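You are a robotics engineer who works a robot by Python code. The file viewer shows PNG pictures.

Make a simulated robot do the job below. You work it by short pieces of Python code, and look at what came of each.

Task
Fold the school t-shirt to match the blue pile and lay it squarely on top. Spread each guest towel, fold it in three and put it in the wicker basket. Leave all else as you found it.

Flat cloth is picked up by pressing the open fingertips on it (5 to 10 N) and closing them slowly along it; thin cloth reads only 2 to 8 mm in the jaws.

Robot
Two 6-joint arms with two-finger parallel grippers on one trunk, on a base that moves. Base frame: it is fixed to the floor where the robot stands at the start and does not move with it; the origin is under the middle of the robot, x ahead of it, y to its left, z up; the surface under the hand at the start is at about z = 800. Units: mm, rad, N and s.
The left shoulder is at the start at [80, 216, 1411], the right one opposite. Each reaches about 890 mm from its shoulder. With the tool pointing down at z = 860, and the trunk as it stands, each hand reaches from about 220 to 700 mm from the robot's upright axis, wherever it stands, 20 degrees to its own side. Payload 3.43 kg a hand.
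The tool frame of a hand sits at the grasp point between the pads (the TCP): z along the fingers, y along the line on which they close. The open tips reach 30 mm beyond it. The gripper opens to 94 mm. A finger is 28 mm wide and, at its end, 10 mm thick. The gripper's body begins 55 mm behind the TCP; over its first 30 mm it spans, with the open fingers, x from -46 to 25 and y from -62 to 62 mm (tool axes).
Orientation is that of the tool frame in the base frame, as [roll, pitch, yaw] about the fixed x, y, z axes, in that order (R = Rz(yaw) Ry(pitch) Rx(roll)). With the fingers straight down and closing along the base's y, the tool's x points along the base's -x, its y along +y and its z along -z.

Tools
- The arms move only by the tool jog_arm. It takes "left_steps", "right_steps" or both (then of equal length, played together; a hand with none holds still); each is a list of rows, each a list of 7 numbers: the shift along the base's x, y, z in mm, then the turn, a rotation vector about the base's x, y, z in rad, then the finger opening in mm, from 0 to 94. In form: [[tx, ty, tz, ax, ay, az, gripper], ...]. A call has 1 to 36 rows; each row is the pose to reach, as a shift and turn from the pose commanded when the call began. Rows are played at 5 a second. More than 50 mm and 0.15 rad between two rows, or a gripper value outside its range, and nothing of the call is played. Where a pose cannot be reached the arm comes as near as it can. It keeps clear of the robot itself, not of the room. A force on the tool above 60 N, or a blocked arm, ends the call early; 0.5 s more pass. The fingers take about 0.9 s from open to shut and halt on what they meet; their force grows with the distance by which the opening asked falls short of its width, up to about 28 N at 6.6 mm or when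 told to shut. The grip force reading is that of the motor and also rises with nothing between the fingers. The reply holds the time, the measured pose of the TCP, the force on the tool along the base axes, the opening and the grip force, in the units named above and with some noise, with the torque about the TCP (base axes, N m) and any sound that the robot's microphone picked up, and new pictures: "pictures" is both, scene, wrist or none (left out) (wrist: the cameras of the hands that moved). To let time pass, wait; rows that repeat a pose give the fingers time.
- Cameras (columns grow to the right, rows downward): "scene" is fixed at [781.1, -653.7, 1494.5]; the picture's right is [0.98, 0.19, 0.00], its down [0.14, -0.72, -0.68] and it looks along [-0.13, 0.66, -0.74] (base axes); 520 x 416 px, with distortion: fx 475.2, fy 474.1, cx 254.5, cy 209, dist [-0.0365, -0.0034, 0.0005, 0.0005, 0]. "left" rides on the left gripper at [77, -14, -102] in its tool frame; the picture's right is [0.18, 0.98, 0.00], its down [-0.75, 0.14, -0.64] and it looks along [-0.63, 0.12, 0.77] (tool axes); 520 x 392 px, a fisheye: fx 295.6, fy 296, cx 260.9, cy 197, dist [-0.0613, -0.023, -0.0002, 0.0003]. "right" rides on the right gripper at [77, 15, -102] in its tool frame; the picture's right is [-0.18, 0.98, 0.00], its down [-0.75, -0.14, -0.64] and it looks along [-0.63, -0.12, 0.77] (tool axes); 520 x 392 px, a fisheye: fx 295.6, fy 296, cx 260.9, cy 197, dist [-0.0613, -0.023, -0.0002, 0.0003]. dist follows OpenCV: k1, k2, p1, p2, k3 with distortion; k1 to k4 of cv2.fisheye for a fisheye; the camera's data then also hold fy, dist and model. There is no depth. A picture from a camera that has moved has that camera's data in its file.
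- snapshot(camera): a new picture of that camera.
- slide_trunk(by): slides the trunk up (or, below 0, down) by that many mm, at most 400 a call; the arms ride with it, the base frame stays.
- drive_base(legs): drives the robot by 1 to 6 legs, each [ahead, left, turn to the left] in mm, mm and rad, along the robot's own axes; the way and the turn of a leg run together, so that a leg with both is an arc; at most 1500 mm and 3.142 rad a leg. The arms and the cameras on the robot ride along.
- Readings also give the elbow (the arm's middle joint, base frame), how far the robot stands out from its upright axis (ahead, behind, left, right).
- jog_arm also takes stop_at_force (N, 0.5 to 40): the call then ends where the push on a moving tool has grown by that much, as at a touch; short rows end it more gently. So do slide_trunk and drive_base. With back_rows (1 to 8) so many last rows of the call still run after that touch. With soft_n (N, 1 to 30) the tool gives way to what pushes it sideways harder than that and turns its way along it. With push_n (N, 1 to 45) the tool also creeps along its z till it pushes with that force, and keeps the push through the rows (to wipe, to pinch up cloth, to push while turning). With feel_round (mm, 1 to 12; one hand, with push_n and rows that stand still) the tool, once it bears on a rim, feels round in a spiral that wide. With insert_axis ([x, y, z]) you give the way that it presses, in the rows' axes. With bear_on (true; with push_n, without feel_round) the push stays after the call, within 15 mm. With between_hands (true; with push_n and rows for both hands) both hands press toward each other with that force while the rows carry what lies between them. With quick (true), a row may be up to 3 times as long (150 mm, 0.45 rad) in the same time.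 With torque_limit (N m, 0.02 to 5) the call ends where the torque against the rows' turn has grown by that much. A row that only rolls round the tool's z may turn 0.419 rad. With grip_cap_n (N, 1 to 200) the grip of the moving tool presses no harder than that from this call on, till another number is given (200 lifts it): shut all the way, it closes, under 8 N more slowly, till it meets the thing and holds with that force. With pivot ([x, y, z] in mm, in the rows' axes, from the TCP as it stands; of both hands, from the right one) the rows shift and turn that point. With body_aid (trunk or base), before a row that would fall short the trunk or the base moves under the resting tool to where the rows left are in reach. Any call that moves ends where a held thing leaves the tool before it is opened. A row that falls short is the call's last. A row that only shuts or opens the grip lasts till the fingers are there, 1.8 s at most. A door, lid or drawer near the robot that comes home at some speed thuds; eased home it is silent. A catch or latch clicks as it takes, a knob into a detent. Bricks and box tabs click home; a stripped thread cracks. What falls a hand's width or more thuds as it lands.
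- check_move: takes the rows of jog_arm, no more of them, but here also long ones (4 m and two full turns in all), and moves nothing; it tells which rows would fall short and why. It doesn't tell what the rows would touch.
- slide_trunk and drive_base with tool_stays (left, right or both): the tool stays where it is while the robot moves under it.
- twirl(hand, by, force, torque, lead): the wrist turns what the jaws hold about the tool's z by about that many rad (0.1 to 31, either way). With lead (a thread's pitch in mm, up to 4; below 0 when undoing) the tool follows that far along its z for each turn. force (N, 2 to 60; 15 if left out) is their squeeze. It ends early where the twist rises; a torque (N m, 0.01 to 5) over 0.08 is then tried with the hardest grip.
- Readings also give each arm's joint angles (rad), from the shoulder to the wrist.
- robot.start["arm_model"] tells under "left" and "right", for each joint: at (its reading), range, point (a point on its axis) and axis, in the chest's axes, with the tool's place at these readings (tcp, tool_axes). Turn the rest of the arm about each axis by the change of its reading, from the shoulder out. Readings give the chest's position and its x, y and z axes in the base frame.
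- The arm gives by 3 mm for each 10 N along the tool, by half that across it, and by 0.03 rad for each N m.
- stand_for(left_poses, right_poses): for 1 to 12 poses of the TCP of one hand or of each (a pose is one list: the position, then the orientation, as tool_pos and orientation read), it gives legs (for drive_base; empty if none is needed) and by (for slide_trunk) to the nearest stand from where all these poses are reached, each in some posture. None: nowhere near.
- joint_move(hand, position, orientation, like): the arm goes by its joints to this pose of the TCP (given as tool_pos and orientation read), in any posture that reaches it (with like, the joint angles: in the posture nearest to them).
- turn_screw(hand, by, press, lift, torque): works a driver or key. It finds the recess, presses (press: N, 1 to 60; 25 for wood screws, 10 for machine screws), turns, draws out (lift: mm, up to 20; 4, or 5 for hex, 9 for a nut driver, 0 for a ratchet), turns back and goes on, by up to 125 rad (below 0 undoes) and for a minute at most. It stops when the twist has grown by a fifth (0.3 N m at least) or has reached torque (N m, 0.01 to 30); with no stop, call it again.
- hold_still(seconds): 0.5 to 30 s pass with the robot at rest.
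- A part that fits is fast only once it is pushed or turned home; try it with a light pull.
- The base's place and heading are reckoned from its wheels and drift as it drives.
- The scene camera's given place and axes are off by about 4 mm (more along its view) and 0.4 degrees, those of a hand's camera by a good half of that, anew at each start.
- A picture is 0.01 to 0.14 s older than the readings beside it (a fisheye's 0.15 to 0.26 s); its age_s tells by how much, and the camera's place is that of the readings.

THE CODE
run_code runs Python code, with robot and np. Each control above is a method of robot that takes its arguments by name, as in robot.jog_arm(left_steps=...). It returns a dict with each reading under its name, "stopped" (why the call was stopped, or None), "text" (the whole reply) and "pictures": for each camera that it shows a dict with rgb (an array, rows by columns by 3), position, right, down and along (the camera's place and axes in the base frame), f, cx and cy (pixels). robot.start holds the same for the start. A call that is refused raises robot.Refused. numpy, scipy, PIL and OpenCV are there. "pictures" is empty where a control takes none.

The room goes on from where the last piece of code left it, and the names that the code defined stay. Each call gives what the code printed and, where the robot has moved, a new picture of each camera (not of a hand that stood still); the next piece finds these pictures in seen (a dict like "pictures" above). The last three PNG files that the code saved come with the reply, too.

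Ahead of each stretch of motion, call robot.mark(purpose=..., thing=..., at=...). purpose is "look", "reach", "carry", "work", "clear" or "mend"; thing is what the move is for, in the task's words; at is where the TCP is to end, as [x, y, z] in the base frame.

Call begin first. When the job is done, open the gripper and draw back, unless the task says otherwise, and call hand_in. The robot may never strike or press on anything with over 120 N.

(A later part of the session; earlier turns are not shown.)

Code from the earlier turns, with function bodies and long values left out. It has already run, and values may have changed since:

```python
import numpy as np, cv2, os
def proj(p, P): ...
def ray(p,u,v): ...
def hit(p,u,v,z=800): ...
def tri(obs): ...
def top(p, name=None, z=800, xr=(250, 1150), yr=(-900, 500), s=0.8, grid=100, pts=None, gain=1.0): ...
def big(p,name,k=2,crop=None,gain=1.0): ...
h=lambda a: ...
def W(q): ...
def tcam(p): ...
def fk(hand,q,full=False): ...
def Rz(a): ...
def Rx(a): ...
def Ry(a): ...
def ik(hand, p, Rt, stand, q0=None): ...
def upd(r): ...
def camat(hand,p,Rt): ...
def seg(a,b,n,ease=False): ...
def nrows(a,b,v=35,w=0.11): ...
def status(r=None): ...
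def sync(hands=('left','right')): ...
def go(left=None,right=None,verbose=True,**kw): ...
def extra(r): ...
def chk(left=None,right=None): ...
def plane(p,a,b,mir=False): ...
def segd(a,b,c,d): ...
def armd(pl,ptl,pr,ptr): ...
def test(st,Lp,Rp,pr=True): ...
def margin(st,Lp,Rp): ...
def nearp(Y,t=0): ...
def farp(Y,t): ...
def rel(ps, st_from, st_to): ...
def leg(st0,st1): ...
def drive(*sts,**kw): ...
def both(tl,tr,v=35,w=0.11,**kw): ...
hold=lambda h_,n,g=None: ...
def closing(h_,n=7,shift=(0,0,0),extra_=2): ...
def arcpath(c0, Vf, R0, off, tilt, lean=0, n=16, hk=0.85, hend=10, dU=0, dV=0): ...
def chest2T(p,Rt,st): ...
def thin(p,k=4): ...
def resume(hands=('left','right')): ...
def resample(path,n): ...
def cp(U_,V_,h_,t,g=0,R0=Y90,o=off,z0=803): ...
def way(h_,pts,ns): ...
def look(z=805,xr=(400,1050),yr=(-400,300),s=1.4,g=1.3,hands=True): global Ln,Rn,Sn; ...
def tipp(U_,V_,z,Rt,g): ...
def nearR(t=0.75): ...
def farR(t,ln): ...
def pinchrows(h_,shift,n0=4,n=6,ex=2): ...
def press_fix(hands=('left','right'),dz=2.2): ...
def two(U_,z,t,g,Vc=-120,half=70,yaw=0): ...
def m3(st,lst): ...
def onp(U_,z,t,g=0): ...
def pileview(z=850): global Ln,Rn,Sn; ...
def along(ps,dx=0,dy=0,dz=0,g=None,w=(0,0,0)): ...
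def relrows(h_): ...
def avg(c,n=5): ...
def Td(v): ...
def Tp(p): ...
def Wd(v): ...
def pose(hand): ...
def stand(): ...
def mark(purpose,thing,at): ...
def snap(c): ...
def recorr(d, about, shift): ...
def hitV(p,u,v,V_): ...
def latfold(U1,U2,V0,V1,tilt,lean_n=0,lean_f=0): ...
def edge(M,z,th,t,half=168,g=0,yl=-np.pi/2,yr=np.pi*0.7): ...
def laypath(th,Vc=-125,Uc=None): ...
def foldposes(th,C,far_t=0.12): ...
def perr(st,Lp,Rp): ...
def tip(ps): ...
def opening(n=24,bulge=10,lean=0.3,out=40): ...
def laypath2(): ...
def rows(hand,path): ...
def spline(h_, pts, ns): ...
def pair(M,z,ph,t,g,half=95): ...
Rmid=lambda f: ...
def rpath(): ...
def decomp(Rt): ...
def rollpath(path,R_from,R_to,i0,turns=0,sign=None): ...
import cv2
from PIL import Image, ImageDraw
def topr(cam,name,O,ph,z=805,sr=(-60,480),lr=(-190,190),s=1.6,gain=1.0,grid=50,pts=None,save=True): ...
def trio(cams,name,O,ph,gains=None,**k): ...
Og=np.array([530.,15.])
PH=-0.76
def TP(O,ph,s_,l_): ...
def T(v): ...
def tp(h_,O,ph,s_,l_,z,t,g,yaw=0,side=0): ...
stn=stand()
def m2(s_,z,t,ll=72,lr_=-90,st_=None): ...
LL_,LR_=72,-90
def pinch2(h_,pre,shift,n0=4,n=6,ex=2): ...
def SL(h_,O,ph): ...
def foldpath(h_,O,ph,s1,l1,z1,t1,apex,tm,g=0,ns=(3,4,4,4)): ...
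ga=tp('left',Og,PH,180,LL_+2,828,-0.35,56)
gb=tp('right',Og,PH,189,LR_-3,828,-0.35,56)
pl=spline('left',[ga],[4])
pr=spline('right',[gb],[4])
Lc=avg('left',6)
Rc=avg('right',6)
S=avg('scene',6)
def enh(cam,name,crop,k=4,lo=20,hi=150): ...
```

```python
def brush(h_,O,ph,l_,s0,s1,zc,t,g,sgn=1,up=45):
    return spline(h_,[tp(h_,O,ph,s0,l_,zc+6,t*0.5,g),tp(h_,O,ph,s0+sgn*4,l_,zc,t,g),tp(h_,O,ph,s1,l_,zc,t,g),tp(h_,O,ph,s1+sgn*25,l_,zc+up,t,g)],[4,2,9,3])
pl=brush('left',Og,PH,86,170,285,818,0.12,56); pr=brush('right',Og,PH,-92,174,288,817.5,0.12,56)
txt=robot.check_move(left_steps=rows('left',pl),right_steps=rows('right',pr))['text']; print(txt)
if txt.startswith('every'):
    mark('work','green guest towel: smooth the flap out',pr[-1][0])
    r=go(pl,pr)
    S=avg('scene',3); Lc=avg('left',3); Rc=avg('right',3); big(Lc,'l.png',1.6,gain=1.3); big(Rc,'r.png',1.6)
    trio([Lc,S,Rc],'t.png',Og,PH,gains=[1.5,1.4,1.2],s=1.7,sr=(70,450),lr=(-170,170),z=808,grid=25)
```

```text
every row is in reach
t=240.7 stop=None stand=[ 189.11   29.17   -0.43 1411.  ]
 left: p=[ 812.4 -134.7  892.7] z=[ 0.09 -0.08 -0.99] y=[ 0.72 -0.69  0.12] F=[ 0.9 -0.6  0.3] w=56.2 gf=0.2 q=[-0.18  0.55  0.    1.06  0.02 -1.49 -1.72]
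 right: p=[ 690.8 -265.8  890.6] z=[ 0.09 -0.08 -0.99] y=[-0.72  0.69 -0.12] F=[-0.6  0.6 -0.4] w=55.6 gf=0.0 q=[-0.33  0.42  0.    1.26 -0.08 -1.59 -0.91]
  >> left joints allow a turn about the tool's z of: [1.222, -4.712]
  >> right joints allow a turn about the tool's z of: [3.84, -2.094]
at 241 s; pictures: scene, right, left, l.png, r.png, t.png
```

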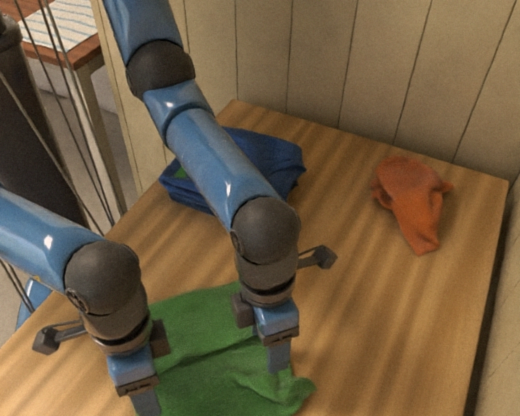

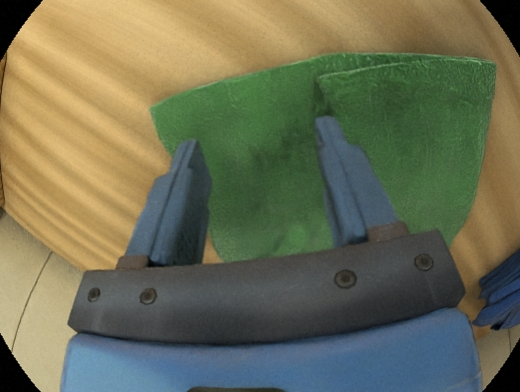

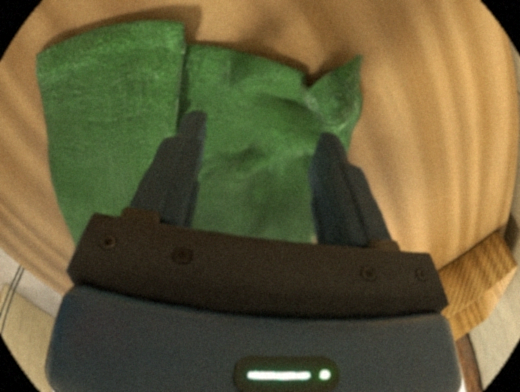

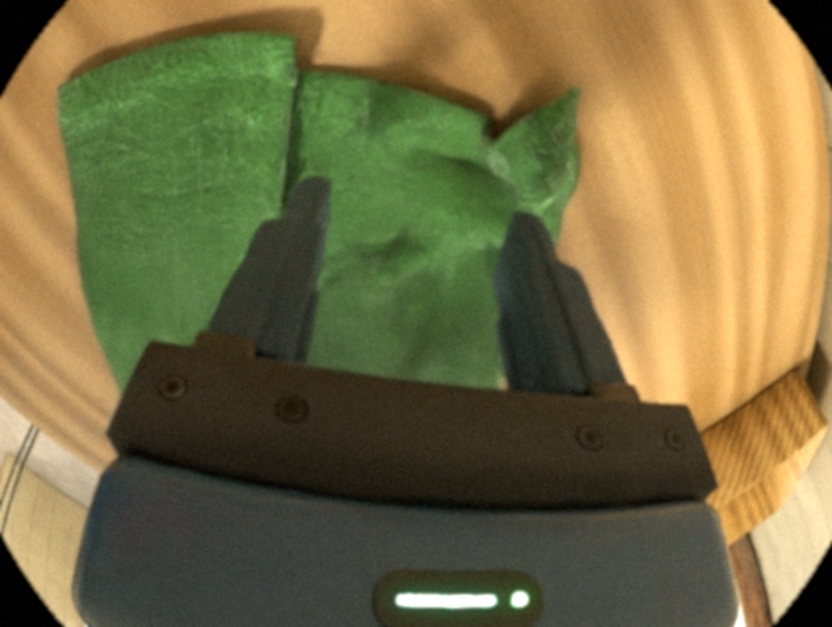

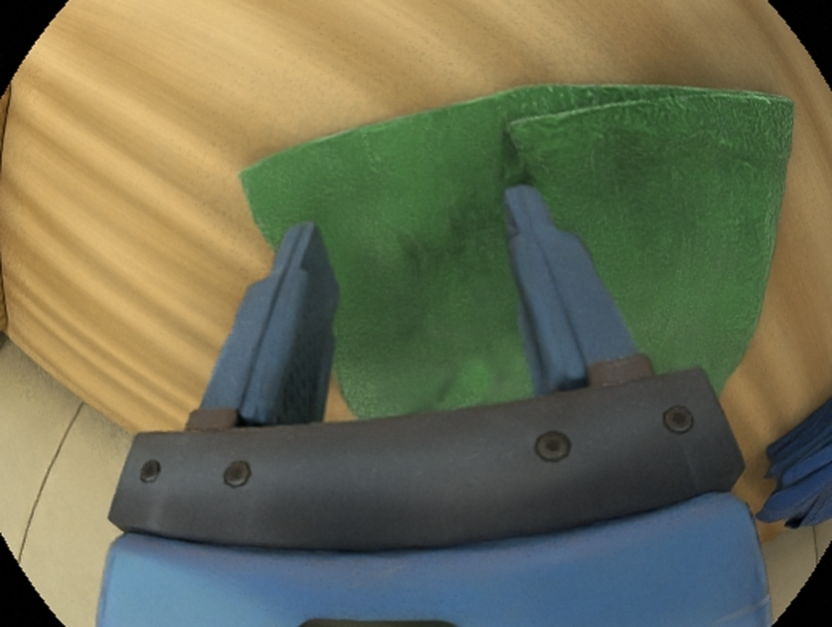

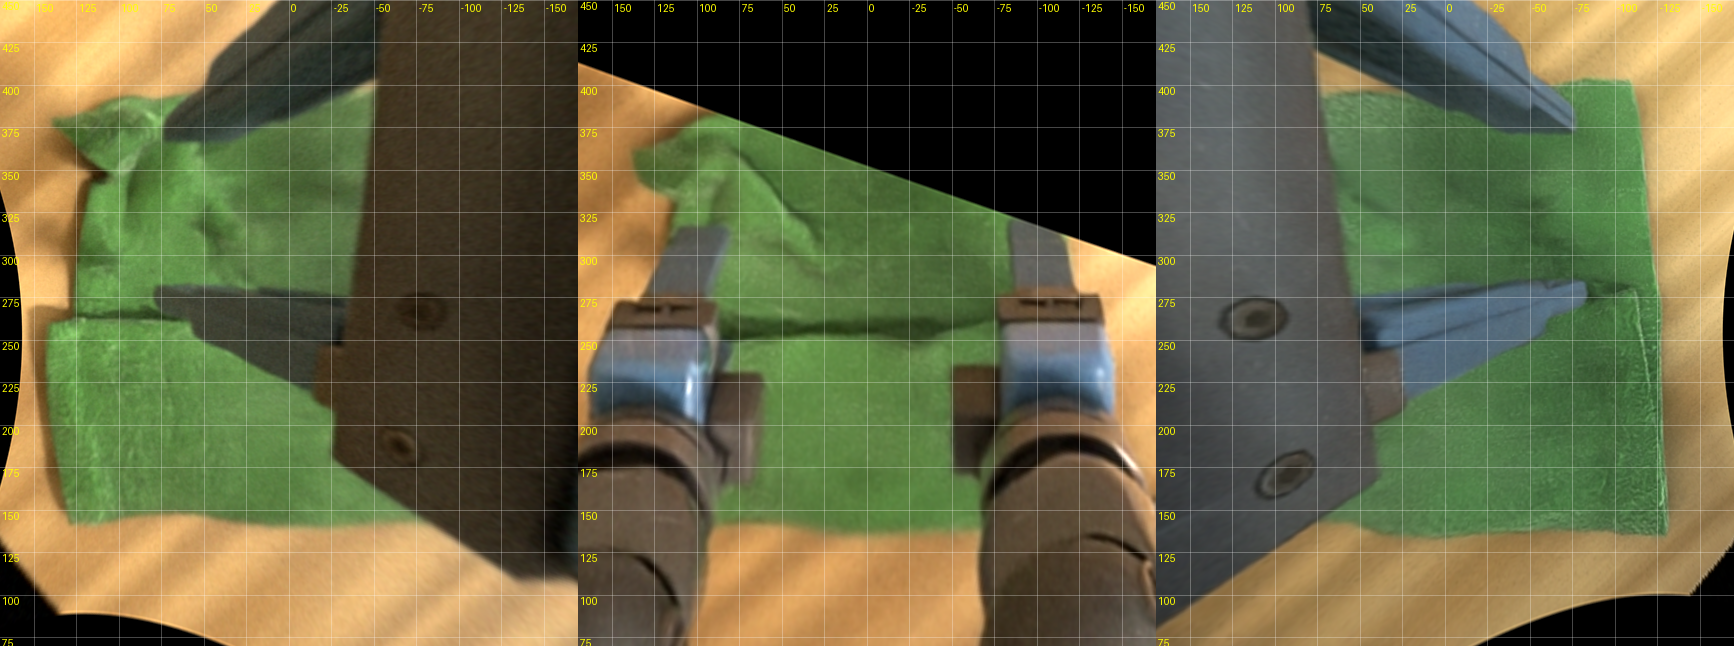

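```python
for zt in (1411,1370,1340,1300):
    s2=(stn[0],stn[1],stn[2],zt)
    print(zt,[(s_,t,)+tuple(float(x) for x in m2(s_,z,t,78,-82,st_=s2)) for s_,z,t in ((365,801,0),(280,880,0.55),(215,832,1.0),(160,850,1.0),(140,803,0.1))])
```

```text
1411 [(365, 0, 32.1, 159.0, 0.86, 0.3), (280, 0.55, 0.0, 157.0, 0.62, 1.57), (215, 1.0, 0.0, 155.0, 0.85, 1.4), (160, 1.0, 18.0, 160.0, 0.74, 1.56), (140, 0.1, 0.0, 157.0, 0.43, 1.53)]
1370 [(365, 0, 16.2, 159.0, 0.59, 0.3), (280, 0.55, 0.0, 158.0, 0.5, 1.69), (215, 1.0, 0.0, 154.0, 0.77, 1.56), (160, 1.0, 18.0, 160.0, 0.67, 1.7), (140, 0.1, 0.0, 157.0, 0.31, 1.66)]
1340 [(365, 0, 5.9, 159.0, 0.47, 0.3), (280, 0.55, 0.0, 158.0, 0.42, 1.76), (215, 1.0, 0.0, 154.0, 0.72, 1.66), (160, 1.0, 17.9, 160.0, 0.61, 1.8), (140, 0.1, 0.0, 157.0, 0.21, 1.74)]
1300 [(365, 0, 0.0, 159.0, 0.33, 0.55), (280, 0.55, 0.0, 158.0, 0.31, 1.84), (215, 1.0, 0.0, 154.0, 0.65, 1.78), (160, 1.0, 17.9, 160.0, 0.53, 1.91), (140, 0.1, 0.0, 157.0, 0.09, 1.83)]
at 241 s; pictures: none, as the robot has not moved
```

```python
LL_,LR_=80,-82
eL,eR=393,402
ga=tp('left',Og,PH,eL-11-22,LL_,822,0,44); gb=tp('right',Og,PH,eR-11-22,LR_,813,0,44)
mark('reach','green guest towel: far edge',gb[0])
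r=robot.slide_trunk(by=-108,tool_stays='both'); upd(r); sync(); status()
ua=tp('left',Og,PH,eL-11-25,LL_,845,0,44); ub=tp('right',Og,PH,eR-11-25,LR_,840,0,44)
pl=spline('left',[ua,ga],[3,3]); pr=spline('right',[ub,gb],[3,3])
txt=robot.check_move(left_steps=rows('left',pl),right_steps=rows('right',pr))['text']; print(txt)
if txt.startswith('every'):
    r=go(pl,pr)
    Lc=avg('left',3); Rc=avg('right',3); big(Lc,'l.png',1.6,gain=1.3)
    trio([Lc,Rc],'t.png',Og,PH,gains=[1.5,1.3],s=2.8,sr=(230,430),lr=(-150,160),z=805,grid=25,pts=[(eL-11,LL_+14),(eL-55,LL_+14),(eR-11,LR_-14),(eR-55,LR_-14)])
```

```text
t=242.8 stop=None stand=[ 189.13   29.07   -0.43 1305.5 ]
 left: p=[ 812.2 -134.6  893.9] z=[ 0.09 -0.08 -0.99] y=[ 0.72 -0.69  0.12] F=[ 1.  -0.6  0.4] w=56.2 gf=0.2 q=[-0.18  0.58  0.    1.35  0.02 -1.81 -1.72]
 right: p=[ 691.9 -266.1  892.5] z=[ 0.09 -0.09 -0.99] y=[-0.72  0.69 -0.12] F=[-1.5 -0.3  1.2] w=55.6 gf=0.0 q=[-0.33  0.47  0.    1.52 -0.08 -1.9  -0.93]
every row is in reach
t=244.3 stop=None stand=[ 189.13   29.07   -0.43 1305.6 ]
 left: p=[ 846.  -174.9  851.1] z=[ 0.01 -0.   -1.  ] y=[ 0.73 -0.69  0.01] F=[ 0.2 -1.3  1.6] w=44.2 gf=0.0 q=[-0.21  0.85  0.    0.72 -0.   -1.56 -1.69]
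 right: p=[ 740.5 -298.5  840.9] z=[-0.01  0.   -1.  ] y=[-0.72  0.69  0.01] F=[-1.   0.5  0.4] w=43.8 gf=0.0 q=[-0.26  0.68  0.    1.    0.   -1.69 -0.98]
  >> left joints allow a turn about the tool's z of: [1.222, -4.712]
  >> right joints allow a turn about the tool's z of: [3.84, -1.92]
at 244 s; pictures: scene, right, left, l.png, t.png
```

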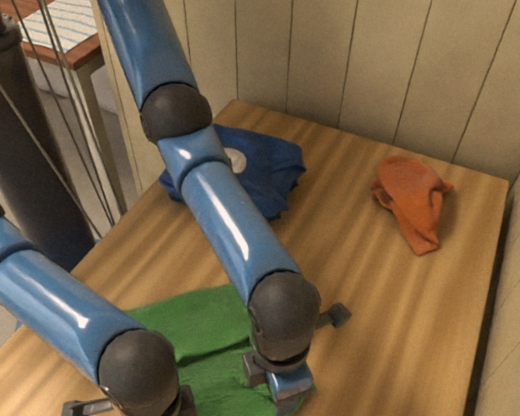

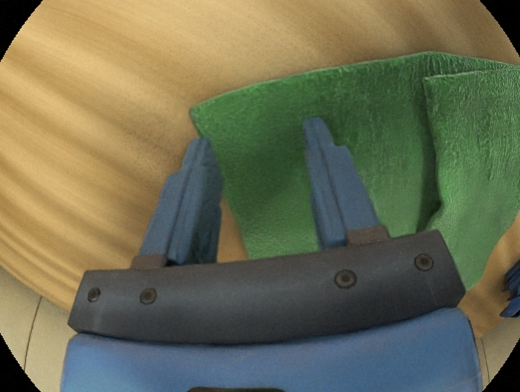

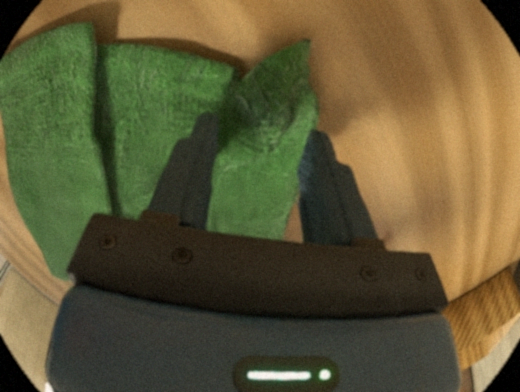

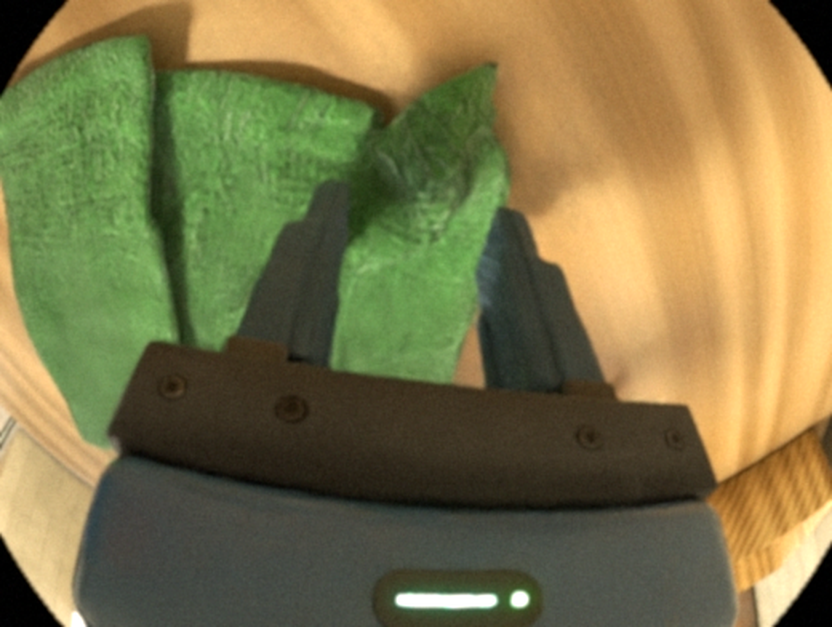

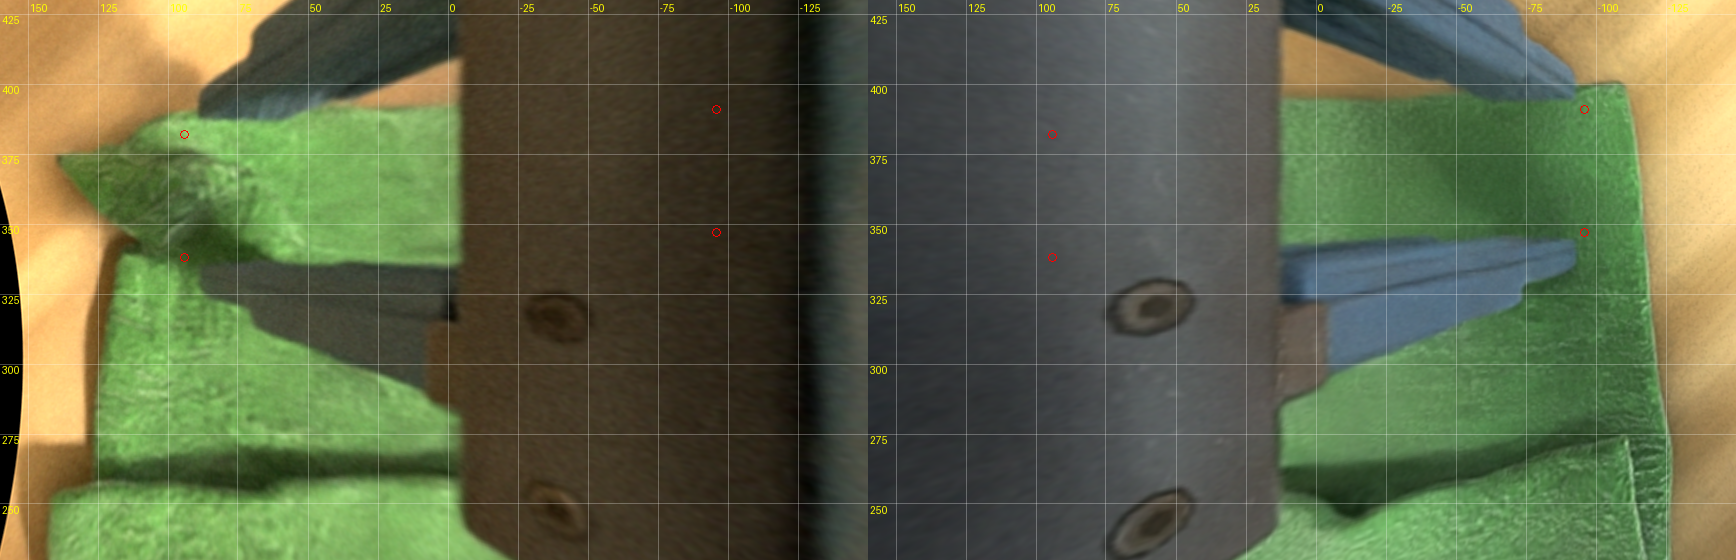

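```python
W_=[tp('left',Og,PH,346,100,818,0.05,44),tp('left',Og,PH,350,103,810,0.08,44),tp('left',Og,PH,425,106,809,0.12,44),tp('left',Og,PH,415,98,840,0.1,44),tp('left',Og,PH,365,88,835,0.0,44)]
pl=spline('left',W_,[2,2,7,3,3])
txt=robot.check_move(left_steps=rows('left',pl))['text']; print(txt)
if txt.startswith('every'):
    mark('work','green guest towel: smooth the corner',pl[-1][0])
    r=go(pl,None)
    Lc=avg('left',3); Rc=avg('right',3); big(Lc,'l.png',1.6,gain=1.3)
    trio([Lc,Rc],'t.png',Og,PH,gains=[1.5,1.3],s=2.8,sr=(230,430),lr=(-150,160),z=805,grid=25)
```

```text
left hand would fall short: row 9, 10, 11, 12, 13, 14 (row 9: the arm is stretched; short by 12.0 mm and 0.0 rad; another posture of the arm reaches the last pose; with body_aid the robot looks for a place from which the rows are in reach)
at 244 s; pictures: scene
```

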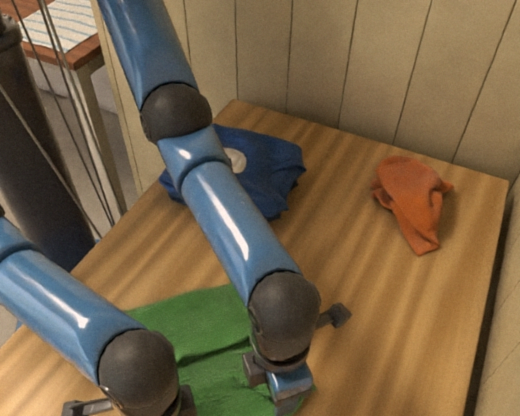

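```python
W_=[tp('left',Og,PH,346,100,819,0.08,44),tp('left',Og,PH,350,103,812.5,0.15,44),tp('left',Og,PH,422,106,816,0.33,44),tp('left',Og,PH,410,98,845,0.25,44),tp('left',Og,PH,365,88,835,0.0,44)]
pl=spline('left',W_,[2,2,7,3,3])
txt=robot.check_move(left_steps=rows('left',pl))['text']; print(txt)
if txt.startswith('every'):
    mark('work','green guest towel: smooth the corner',pl[-1][0])
    r=go(pl,None)
    Lc=avg('left',3); Rc=avg('right',3); big(Lc,'l.png',1.6,gain=1.3)
    trio([Lc,Rc],'t.png',Og,PH,gains=[1.5,1.3],s=2.8,sr=(230,430),lr=(-150,160),z=805,grid=25)
```

```text
every row is in reach
t=248.2 stop=None stand=[ 189.11   29.17   -0.43 1305.6 ]
 left: p=[ 855.1 -172.4  864.4] z=[ 0.  0. -1.] y=[ 0.73 -0.69 -0.  ] F=[ 0.8 -0.3  1.1] w=44.2 gf=0.1 q=[-0.2   0.88  0.    0.7  -0.   -1.58 -1.7 ]
 right: p=[ 740.5 -298.4  841.2] z=[-0.01  0.   -1.  ] y=[-0.72  0.69  0.01] F=[ 1.  -1.2  0.9] w=43.8 gf=0.0 q=[-0.26  0.68  0.    1.01  0.   -1.69 -0.98]
  >> left joints allow a turn about the tool's z of: [1.222, -4.712]
at 248 s; pictures: scene, left, l.png, t.png
```

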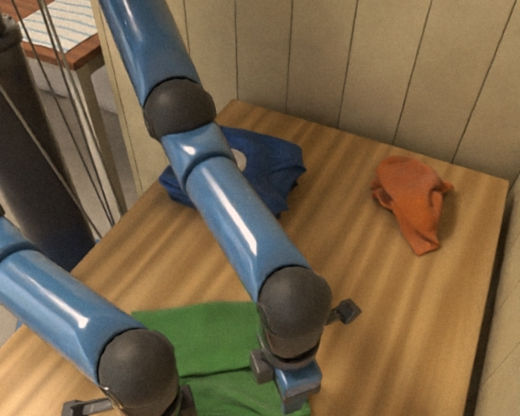

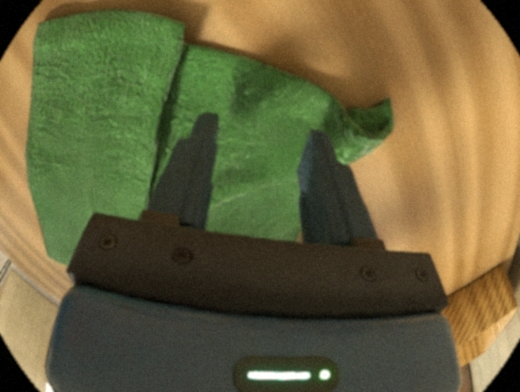

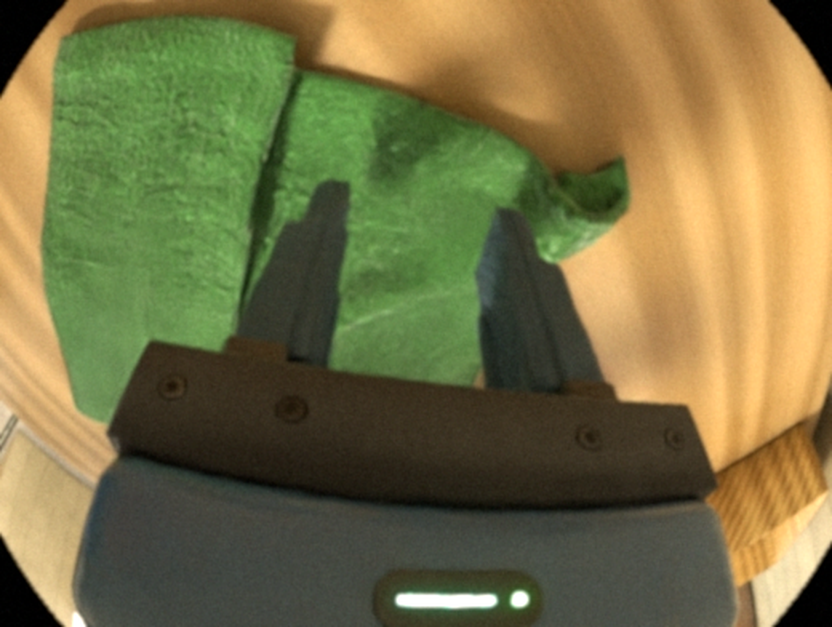

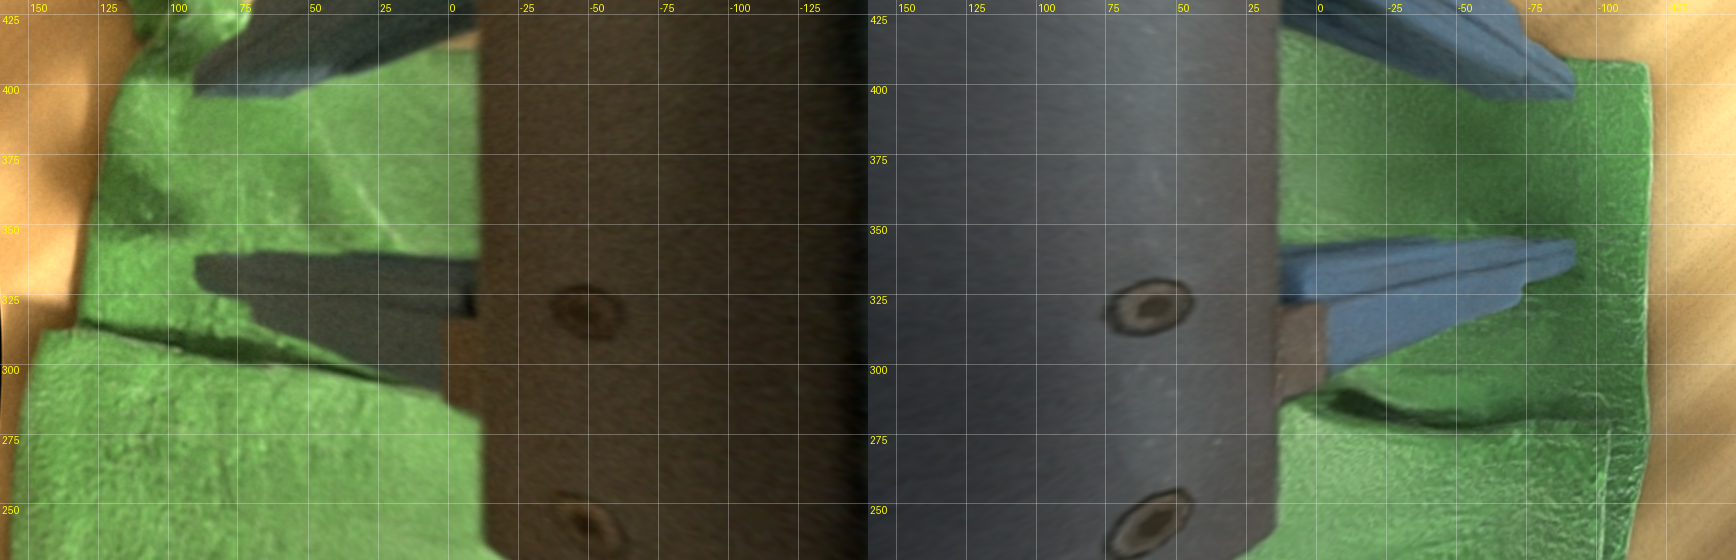

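```python
Lc=avg('left',8); S=avg('scene',3)
enh(Lc,'l.png',(290,60,420,190),7,35,150)
trio([Lc,S,Rc],'t.png',Og,PH,gains=[1.4,1.4,1.2],s=1.6,sr=(100,480),lr=(-170,190),z=808,grid=25)
```

```text
at 248 s; pictures: l.png, t.png
```

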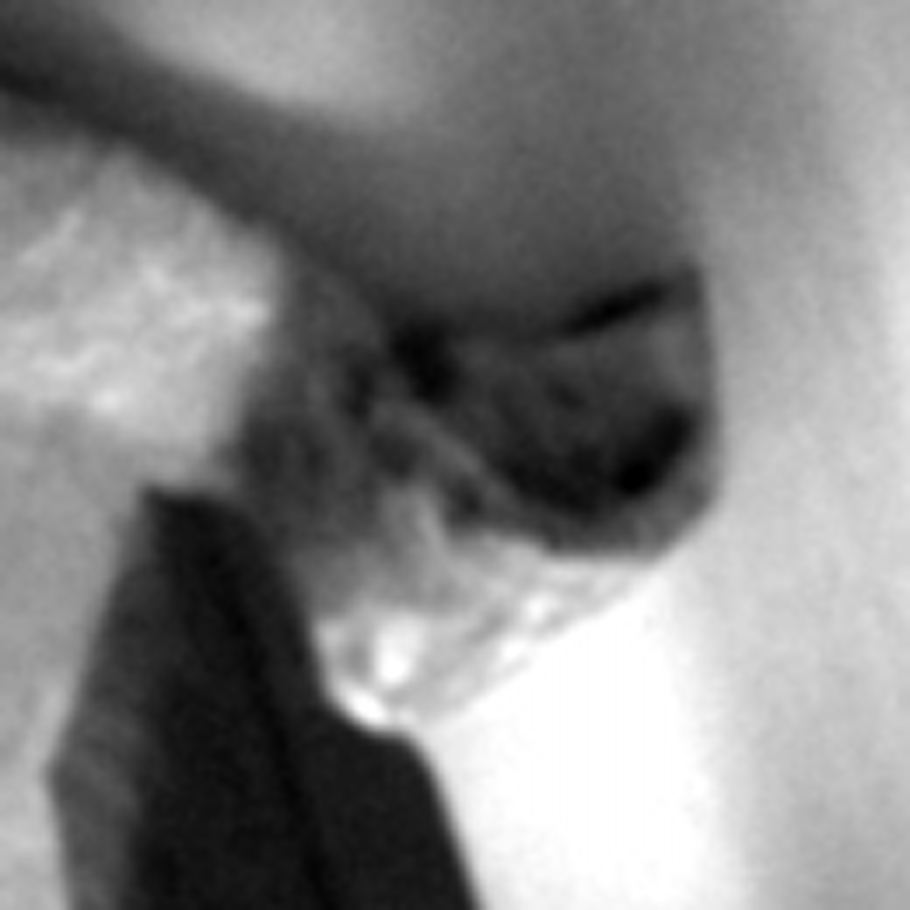

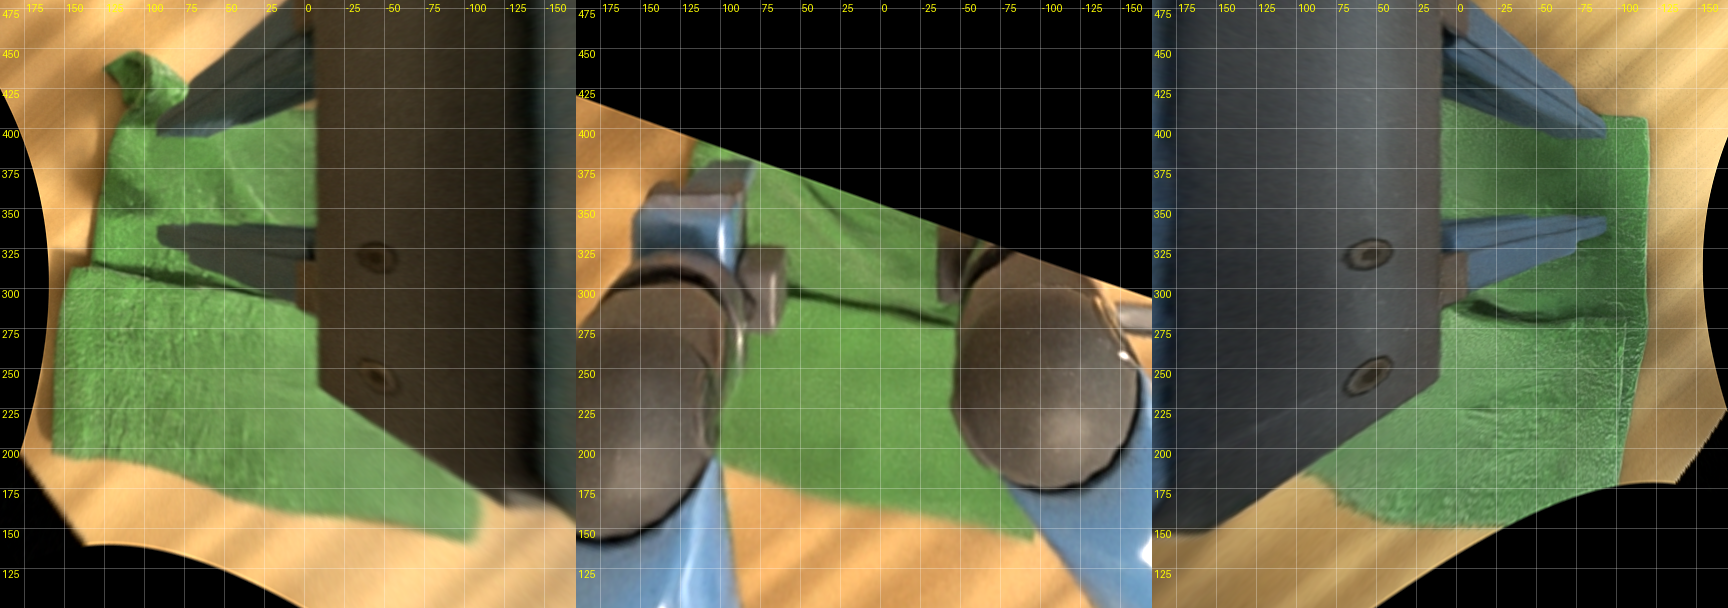

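```python
O2=TP(Og,PH,168,28); P2=PH-0.19
def m3(st_,O,ph,s_,z,t,ll,lr_,ds=0):
    return margin(st_,[tp('left',O,ph,s_,ll,z,t,0)],[tp('right',O,ph,s_+ds,lr_,z,t,0)])
for s2 in [(189,29,-0.43,1305),(189,29,-0.43,1250),(189,29,-0.43,1210),(185,29,-0.55,1305),(185,60,-0.6,1305)]:
    print(s2,[(s_,t,)+tuple(float(x) for x in m3(s2,O2,P2,s_,z,t,80,-75,ds)) for s_,z,t,ds in ((214,801,0,11),(140,880,0.55,5),(83,835,1.0,0),(30,850,1.0,0),(0,803,0.1,0))])
trio([Lc,S,Rc],'t.png',O2,P2,gains=[1.4,1.4,1.2],s=1.8,sr=(-30,300),lr=(-160,170),z=807,grid=25)
```

```text
(189, 29, -0.43, 1305) [(214, 0, 12.9, 152.0, 0.36, 0.3), (140, 0.55, 0.0, 146.0, 0.29, 1.66), (83, 1.0, 0.0, 132.0, 0.52, 1.57), (30, 1.0, 13.1, 135.0, 0.4, 1.66), (0, 0.1, 0.0, 141.0, 0.13, 1.67)]
(189, 29, -0.43, 1250) [(214, 0, 0.0, 152.0, 0.2, 0.37), (140, 0.55, 0.0, 147.0, 0.15, 1.76), (83, 1.0, 0.0, 133.0, 0.42, 1.72), (30, 1.0, 13.1, 138.0, 0.31, 1.8), (0, 0.1, 6.5, 143.0, -0.0, 1.79)]
(189, 29, -0.43, 1210) [(214, 0, 0.0, 152.0, 0.09, 0.62), (140, 0.55, 0.0, 148.0, 0.05, 1.81), (83, 1.0, 0.0, 135.0, 0.35, 1.82), (30, 1.0, 13.1, 140.0, 0.24, 1.89), (0, 0.1, 28.8, 151.0, -0.0, 1.89)]
(185, 29, -0.55, 1305) [(214, 0, 0.0, 152.0, 0.5, 0.46), (140, 0.55, 0.0, 145.0, 0.33, 1.57), (83, 1.0, 0.0, 128.0, 0.56, 1.47), (30, 1.0, 40.1, 155.0, 0.5, 1.63), (0, 0.1, 0.0, 139.0, 0.15, 1.56)]
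(185, 60, -0.6, 1305) [(214, 0, 2.3, 153.0, 0.68, 0.3), (140, 0.55, 0.0, 147.0, 0.37, 1.53), (83, 1.0, 0.0, 134.0, 0.63, 1.47), (30, 1.0, 28.1, 155.0, 0.55, 1.62), (0, 0.1, 0.0, 143.0, 0.15, 1.53)]
at 248 s; pictures: t.png
```

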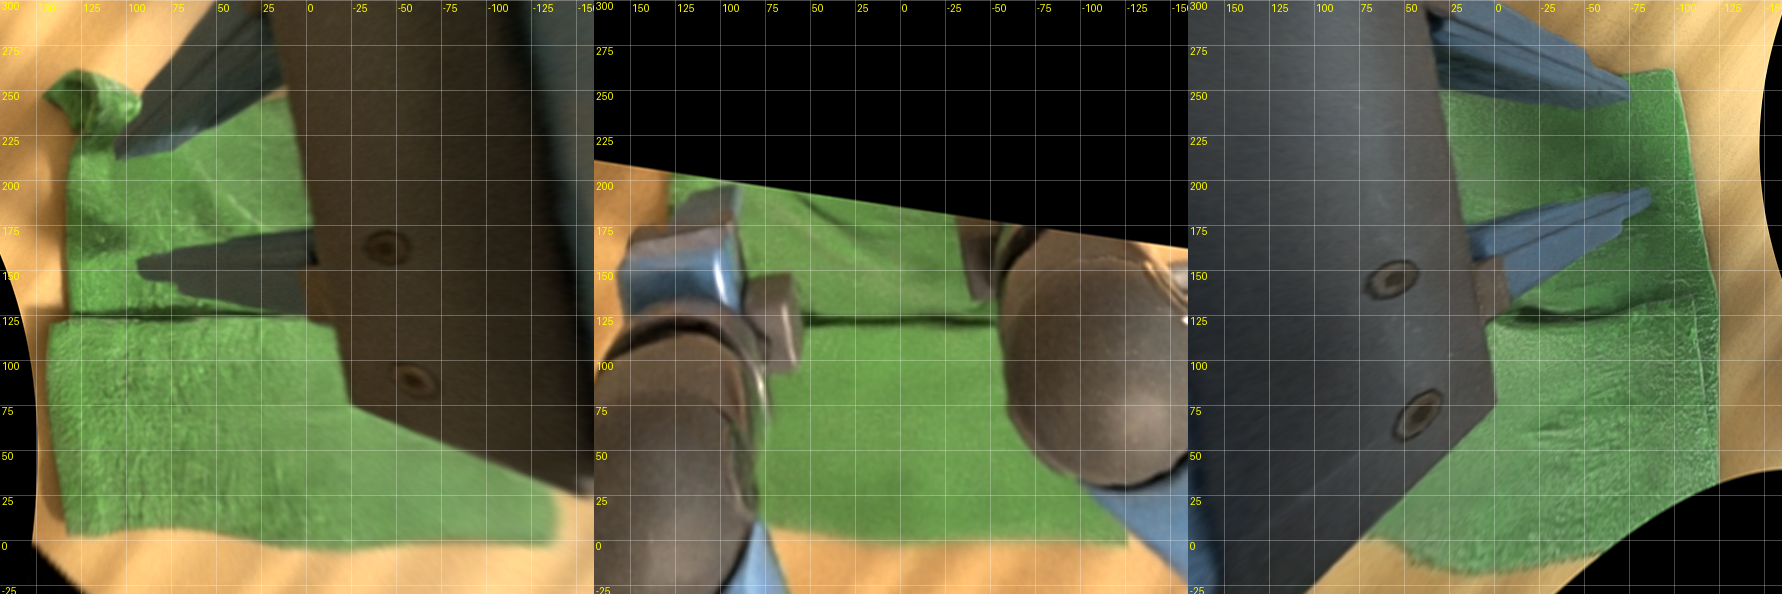

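```python
LL_,LR_=73,-73
eL,eR=240,258
ga=tp('left',O2,P2,eL-11-21,LL_,816,0,42); gb=tp('right',O2,P2,eR-11-21,LR_,813,0,42)
mark('reach','green guest towel: far edge',gb[0])
r=robot.slide_trunk(by=-62,tool_stays='both'); upd(r); sync(); status()
ua=tp('left',O2,P2,eL-11-25,LL_+6,830,0,42); ub=tp('right',O2,P2,eR-11-23,LR_,817,0,42)
pl=spline('left',[ua,ga],[3,2]); pr=spline('right',[ub,gb],[3,2])
txt=robot.check_move(left_steps=rows('left',pl),right_steps=rows('right',pr))['text']; print(txt)
if txt.startswith('every'):
    r=go(pl,pr)
    Lc=avg('left',3); Rc=avg('right',3); big(Lc,'l.png',1.6,gain=1.3)
    trio([Lc,Rc],'t.png',O2,P2,gains=[1.5,1.3],s=2.8,sr=(90,290),lr=(-150,160),z=805,grid=25,pts=[(eL-11,LL_+14),(eL-53,LL_+14),(eR-11,LR_-14),(eR-53,LR_-14)])
```

```text
t=249.6 stop=None stand=[ 189.13   29.07   -0.43 1239.9 ]
 left: p=[ 855.5 -172.7  864.7] z=[ 0.  0. -1.] y=[ 0.73 -0.69  0.  ] F=[ 0.3 -0.2  1.8] w=44.2 gf=0.1 q=[-0.2   0.88  0.    0.91 -0.   -1.79 -1.7 ]
 right: p=[ 740.6 -298.7  841.1] z=[-0.01  0.   -1.  ] y=[-0.72  0.69  0.01] F=[ 1.2 -0.1  0.6] w=43.8 gf=0.0 q=[-0.26  0.7   0.    1.18  0.   -1.88 -0.98]
every row is in reach
t=251.1 stop=None stand=[ 189.13   29.07   -0.43 1240.4 ]
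 left: p=[ 851.  -207.3  845.3] z=[-0.  0. -1.] y=[ 0.58 -0.81 -0.  ] F=[ 0.8 -0.9  2.5] w=41.2 gf=0.0 q=[-0.25  0.97  0.    0.67 -0.   -1.64 -1.84]
 right: p=[ 742.9 -306.4  843.6] z=[-0. -0. -1.] y=[-0.59  0.81  0.  ] F=[-1.   1.2  0.1] w=43.8 gf=0.1 q=[-0.24  0.71  0.    1.16 -0.   -1.87 -0.81]
  >> left joints allow a turn about the tool's z of: [1.047, -4.712]
  >> right joints allow a turn about the tool's z of: [3.665, -2.094]
at 251 s; pictures: scene, right, left, l.png, t.png
```

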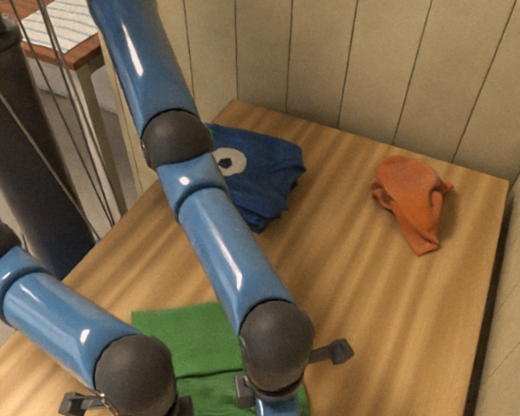

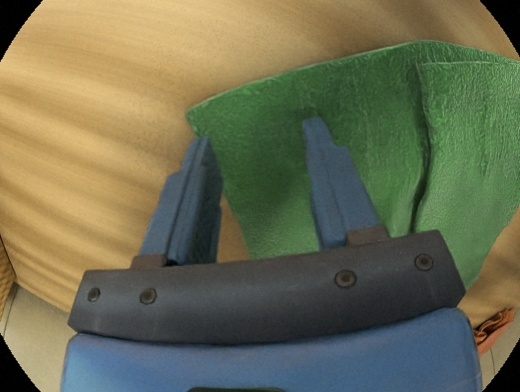

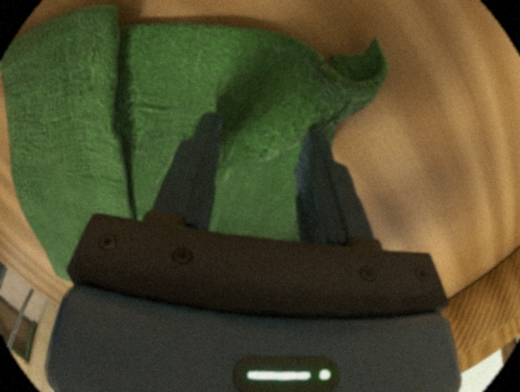

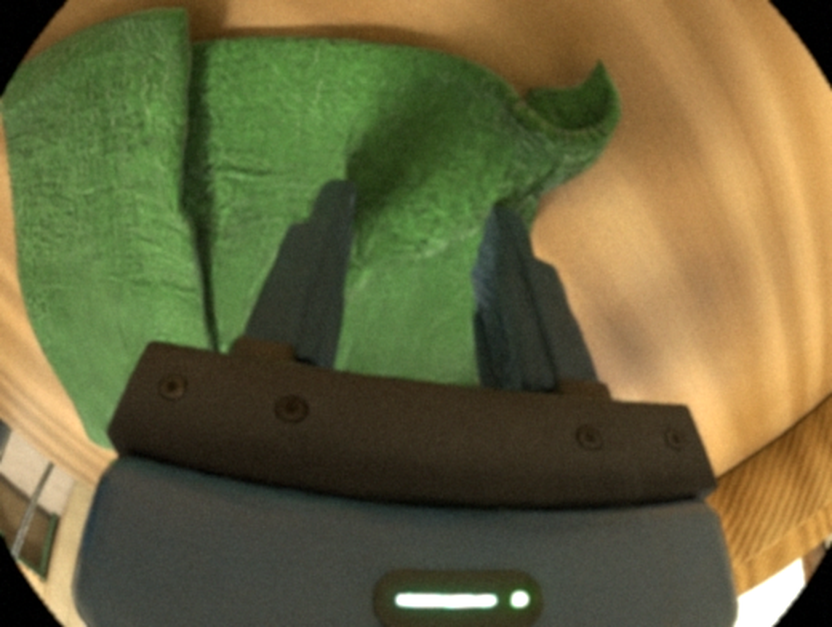

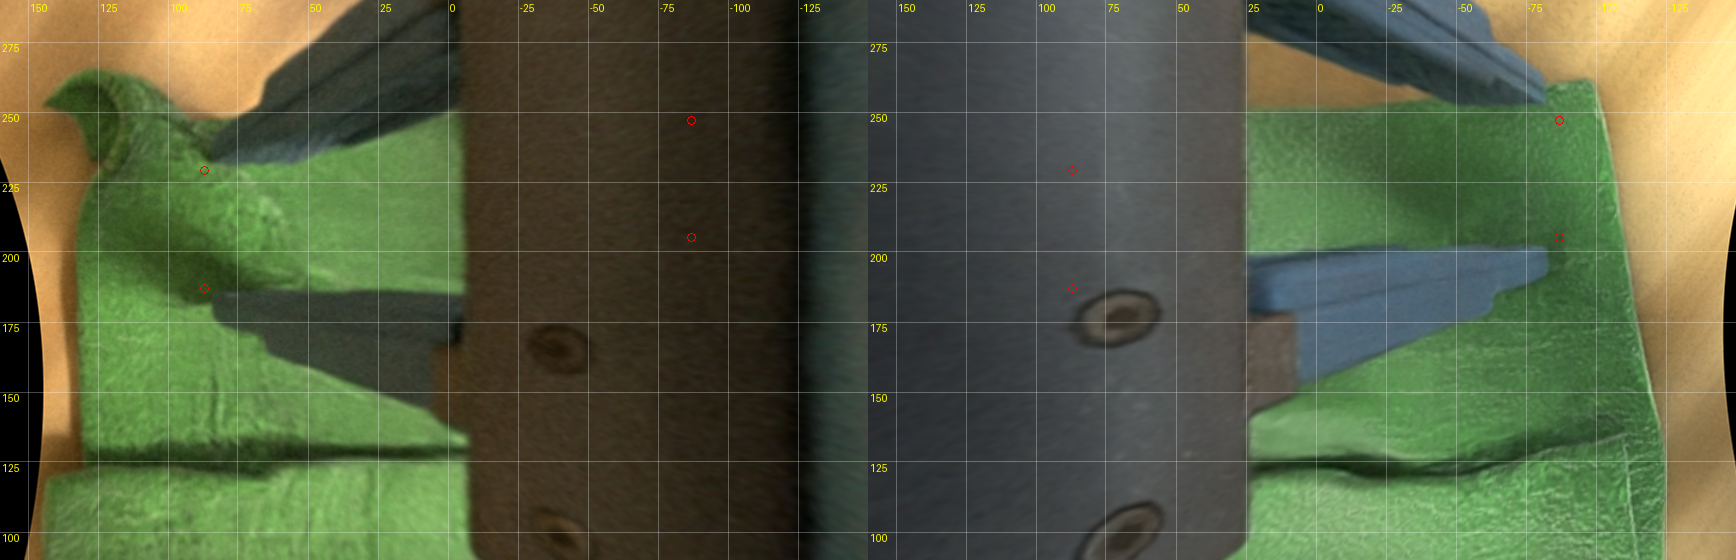

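```python
a2=np.array([np.cos(P2),np.sin(P2),0.])
mark('reach','green guest towel: pinch the far edge',gb[0]-[0,0,10])
r=go(pinch2('left',a2*6,-a2*19,n0=5),pinch2('right',[0,0,0],-a2*19,n0=5),push_n=7)
press_fix()
print(SL('left',O2,P2),SL('right',O2,P2))
```

```text
t=253.8 stop=None stand=[ 189.13   29.07   -0.43 1240.5 ]
 left: p=[ 843.2 -197.7  841.2] z=[ 0.01 -0.01 -1.  ] y=[ 0.58 -0.81  0.01] F=[ 0.4 -4.7  8.7] w=8.5 gf=23.1 q=[-0.24  0.9   0.    0.8   0.   -1.69 -1.85]
 right: p=[ 732.9 -291.7  834.3] z=[ 0.01 -0.   -1.  ] y=[-0.59  0.81 -0.01] F=[ 2.8 -2.8  7.3] w=7.2 gf=3.8 q=[-0.26  0.66  0.    1.22  0.   -1.87 -0.78]
  >> left joints allow a turn about the tool's z of: [1.047, -4.712]
  >> right joints allow a turn about the tool's z of: [3.665, -2.094]
[195.85650385  71.9699398  809.00206406] [208.02314478 -72.33342534 802.10200382]
at 254 s; pictures: scene, right, left
```

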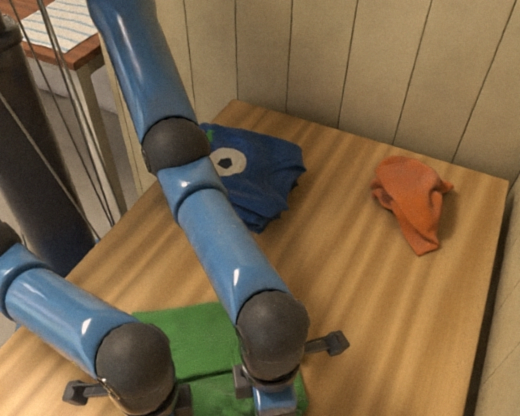

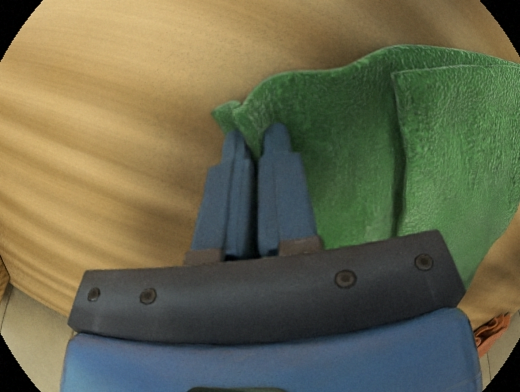

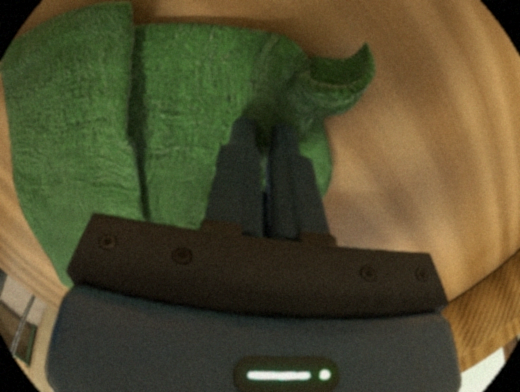

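```python
pl=foldpath('left',O2,P2,84,68,831,1.0,864,0.5,ns=(3,4,4,3)); pr=foldpath('right',O2,P2,85,-84,831,1.0,868,0.5,ns=(3,4,4,3))
txt=robot.check_move(left_steps=rows('left',pl),right_steps=rows('right',pr))['text']; print(txt)
print([margin(stand(),[a],[b])[:2] for a,b in zip(pl[::3],pr[::3])])
if txt.startswith('every'):
    mark('work','green guest towel: fold the far third over',pr[-1][0])
    r=go(pl,pr)
    S=avg('scene',3); Lc=avg('left',3); Rc=avg('right',3); big(Lc,'l.png',1.6,gain=1.3); big(Rc,'r.png',1.6)
    trio([Lc,S,Rc],'t.png',O2,P2,gains=[1.4,1.4,1.2],s=1.8,sr=(-50,220),lr=(-160,170),z=812,grid=25)
```

```text
every row is in reach
[(0.0, 143), (0.0, 144), (0.0, 146), (0.0, 142), (0.0, 136)]
t=257.1 stop=None stand=[ 189.13   29.07   -0.43 1240.5 ]
 left: p=[760.2 -87.2 846.3] z=[ 0.48 -0.68 -0.55] y=[ 0.32 -0.44  0.84] F=[ 1.2 -1.3  2.2] w=5.1 gf=27.3 q=[ 0.   -0.02  0.    1.96  0.5  -1.08 -2.13]
 right: p=[ 636.  -176.8  845.3] z=[ 0.48 -0.69 -0.54] y=[-0.31  0.44 -0.84] F=[-0.5 -1.   0.8] w=4.6 gf=27.9 q=[-0.85  0.14  0.    1.76 -0.97 -1.6  -0.38]
  >> left joints allow a turn about the tool's z of: [0.873, -5.061]
  >> right joints allow a turn about the tool's z of: [3.316, -2.618]
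at 257 s; pictures: scene, right, left, l.png, r.png, t.png
```

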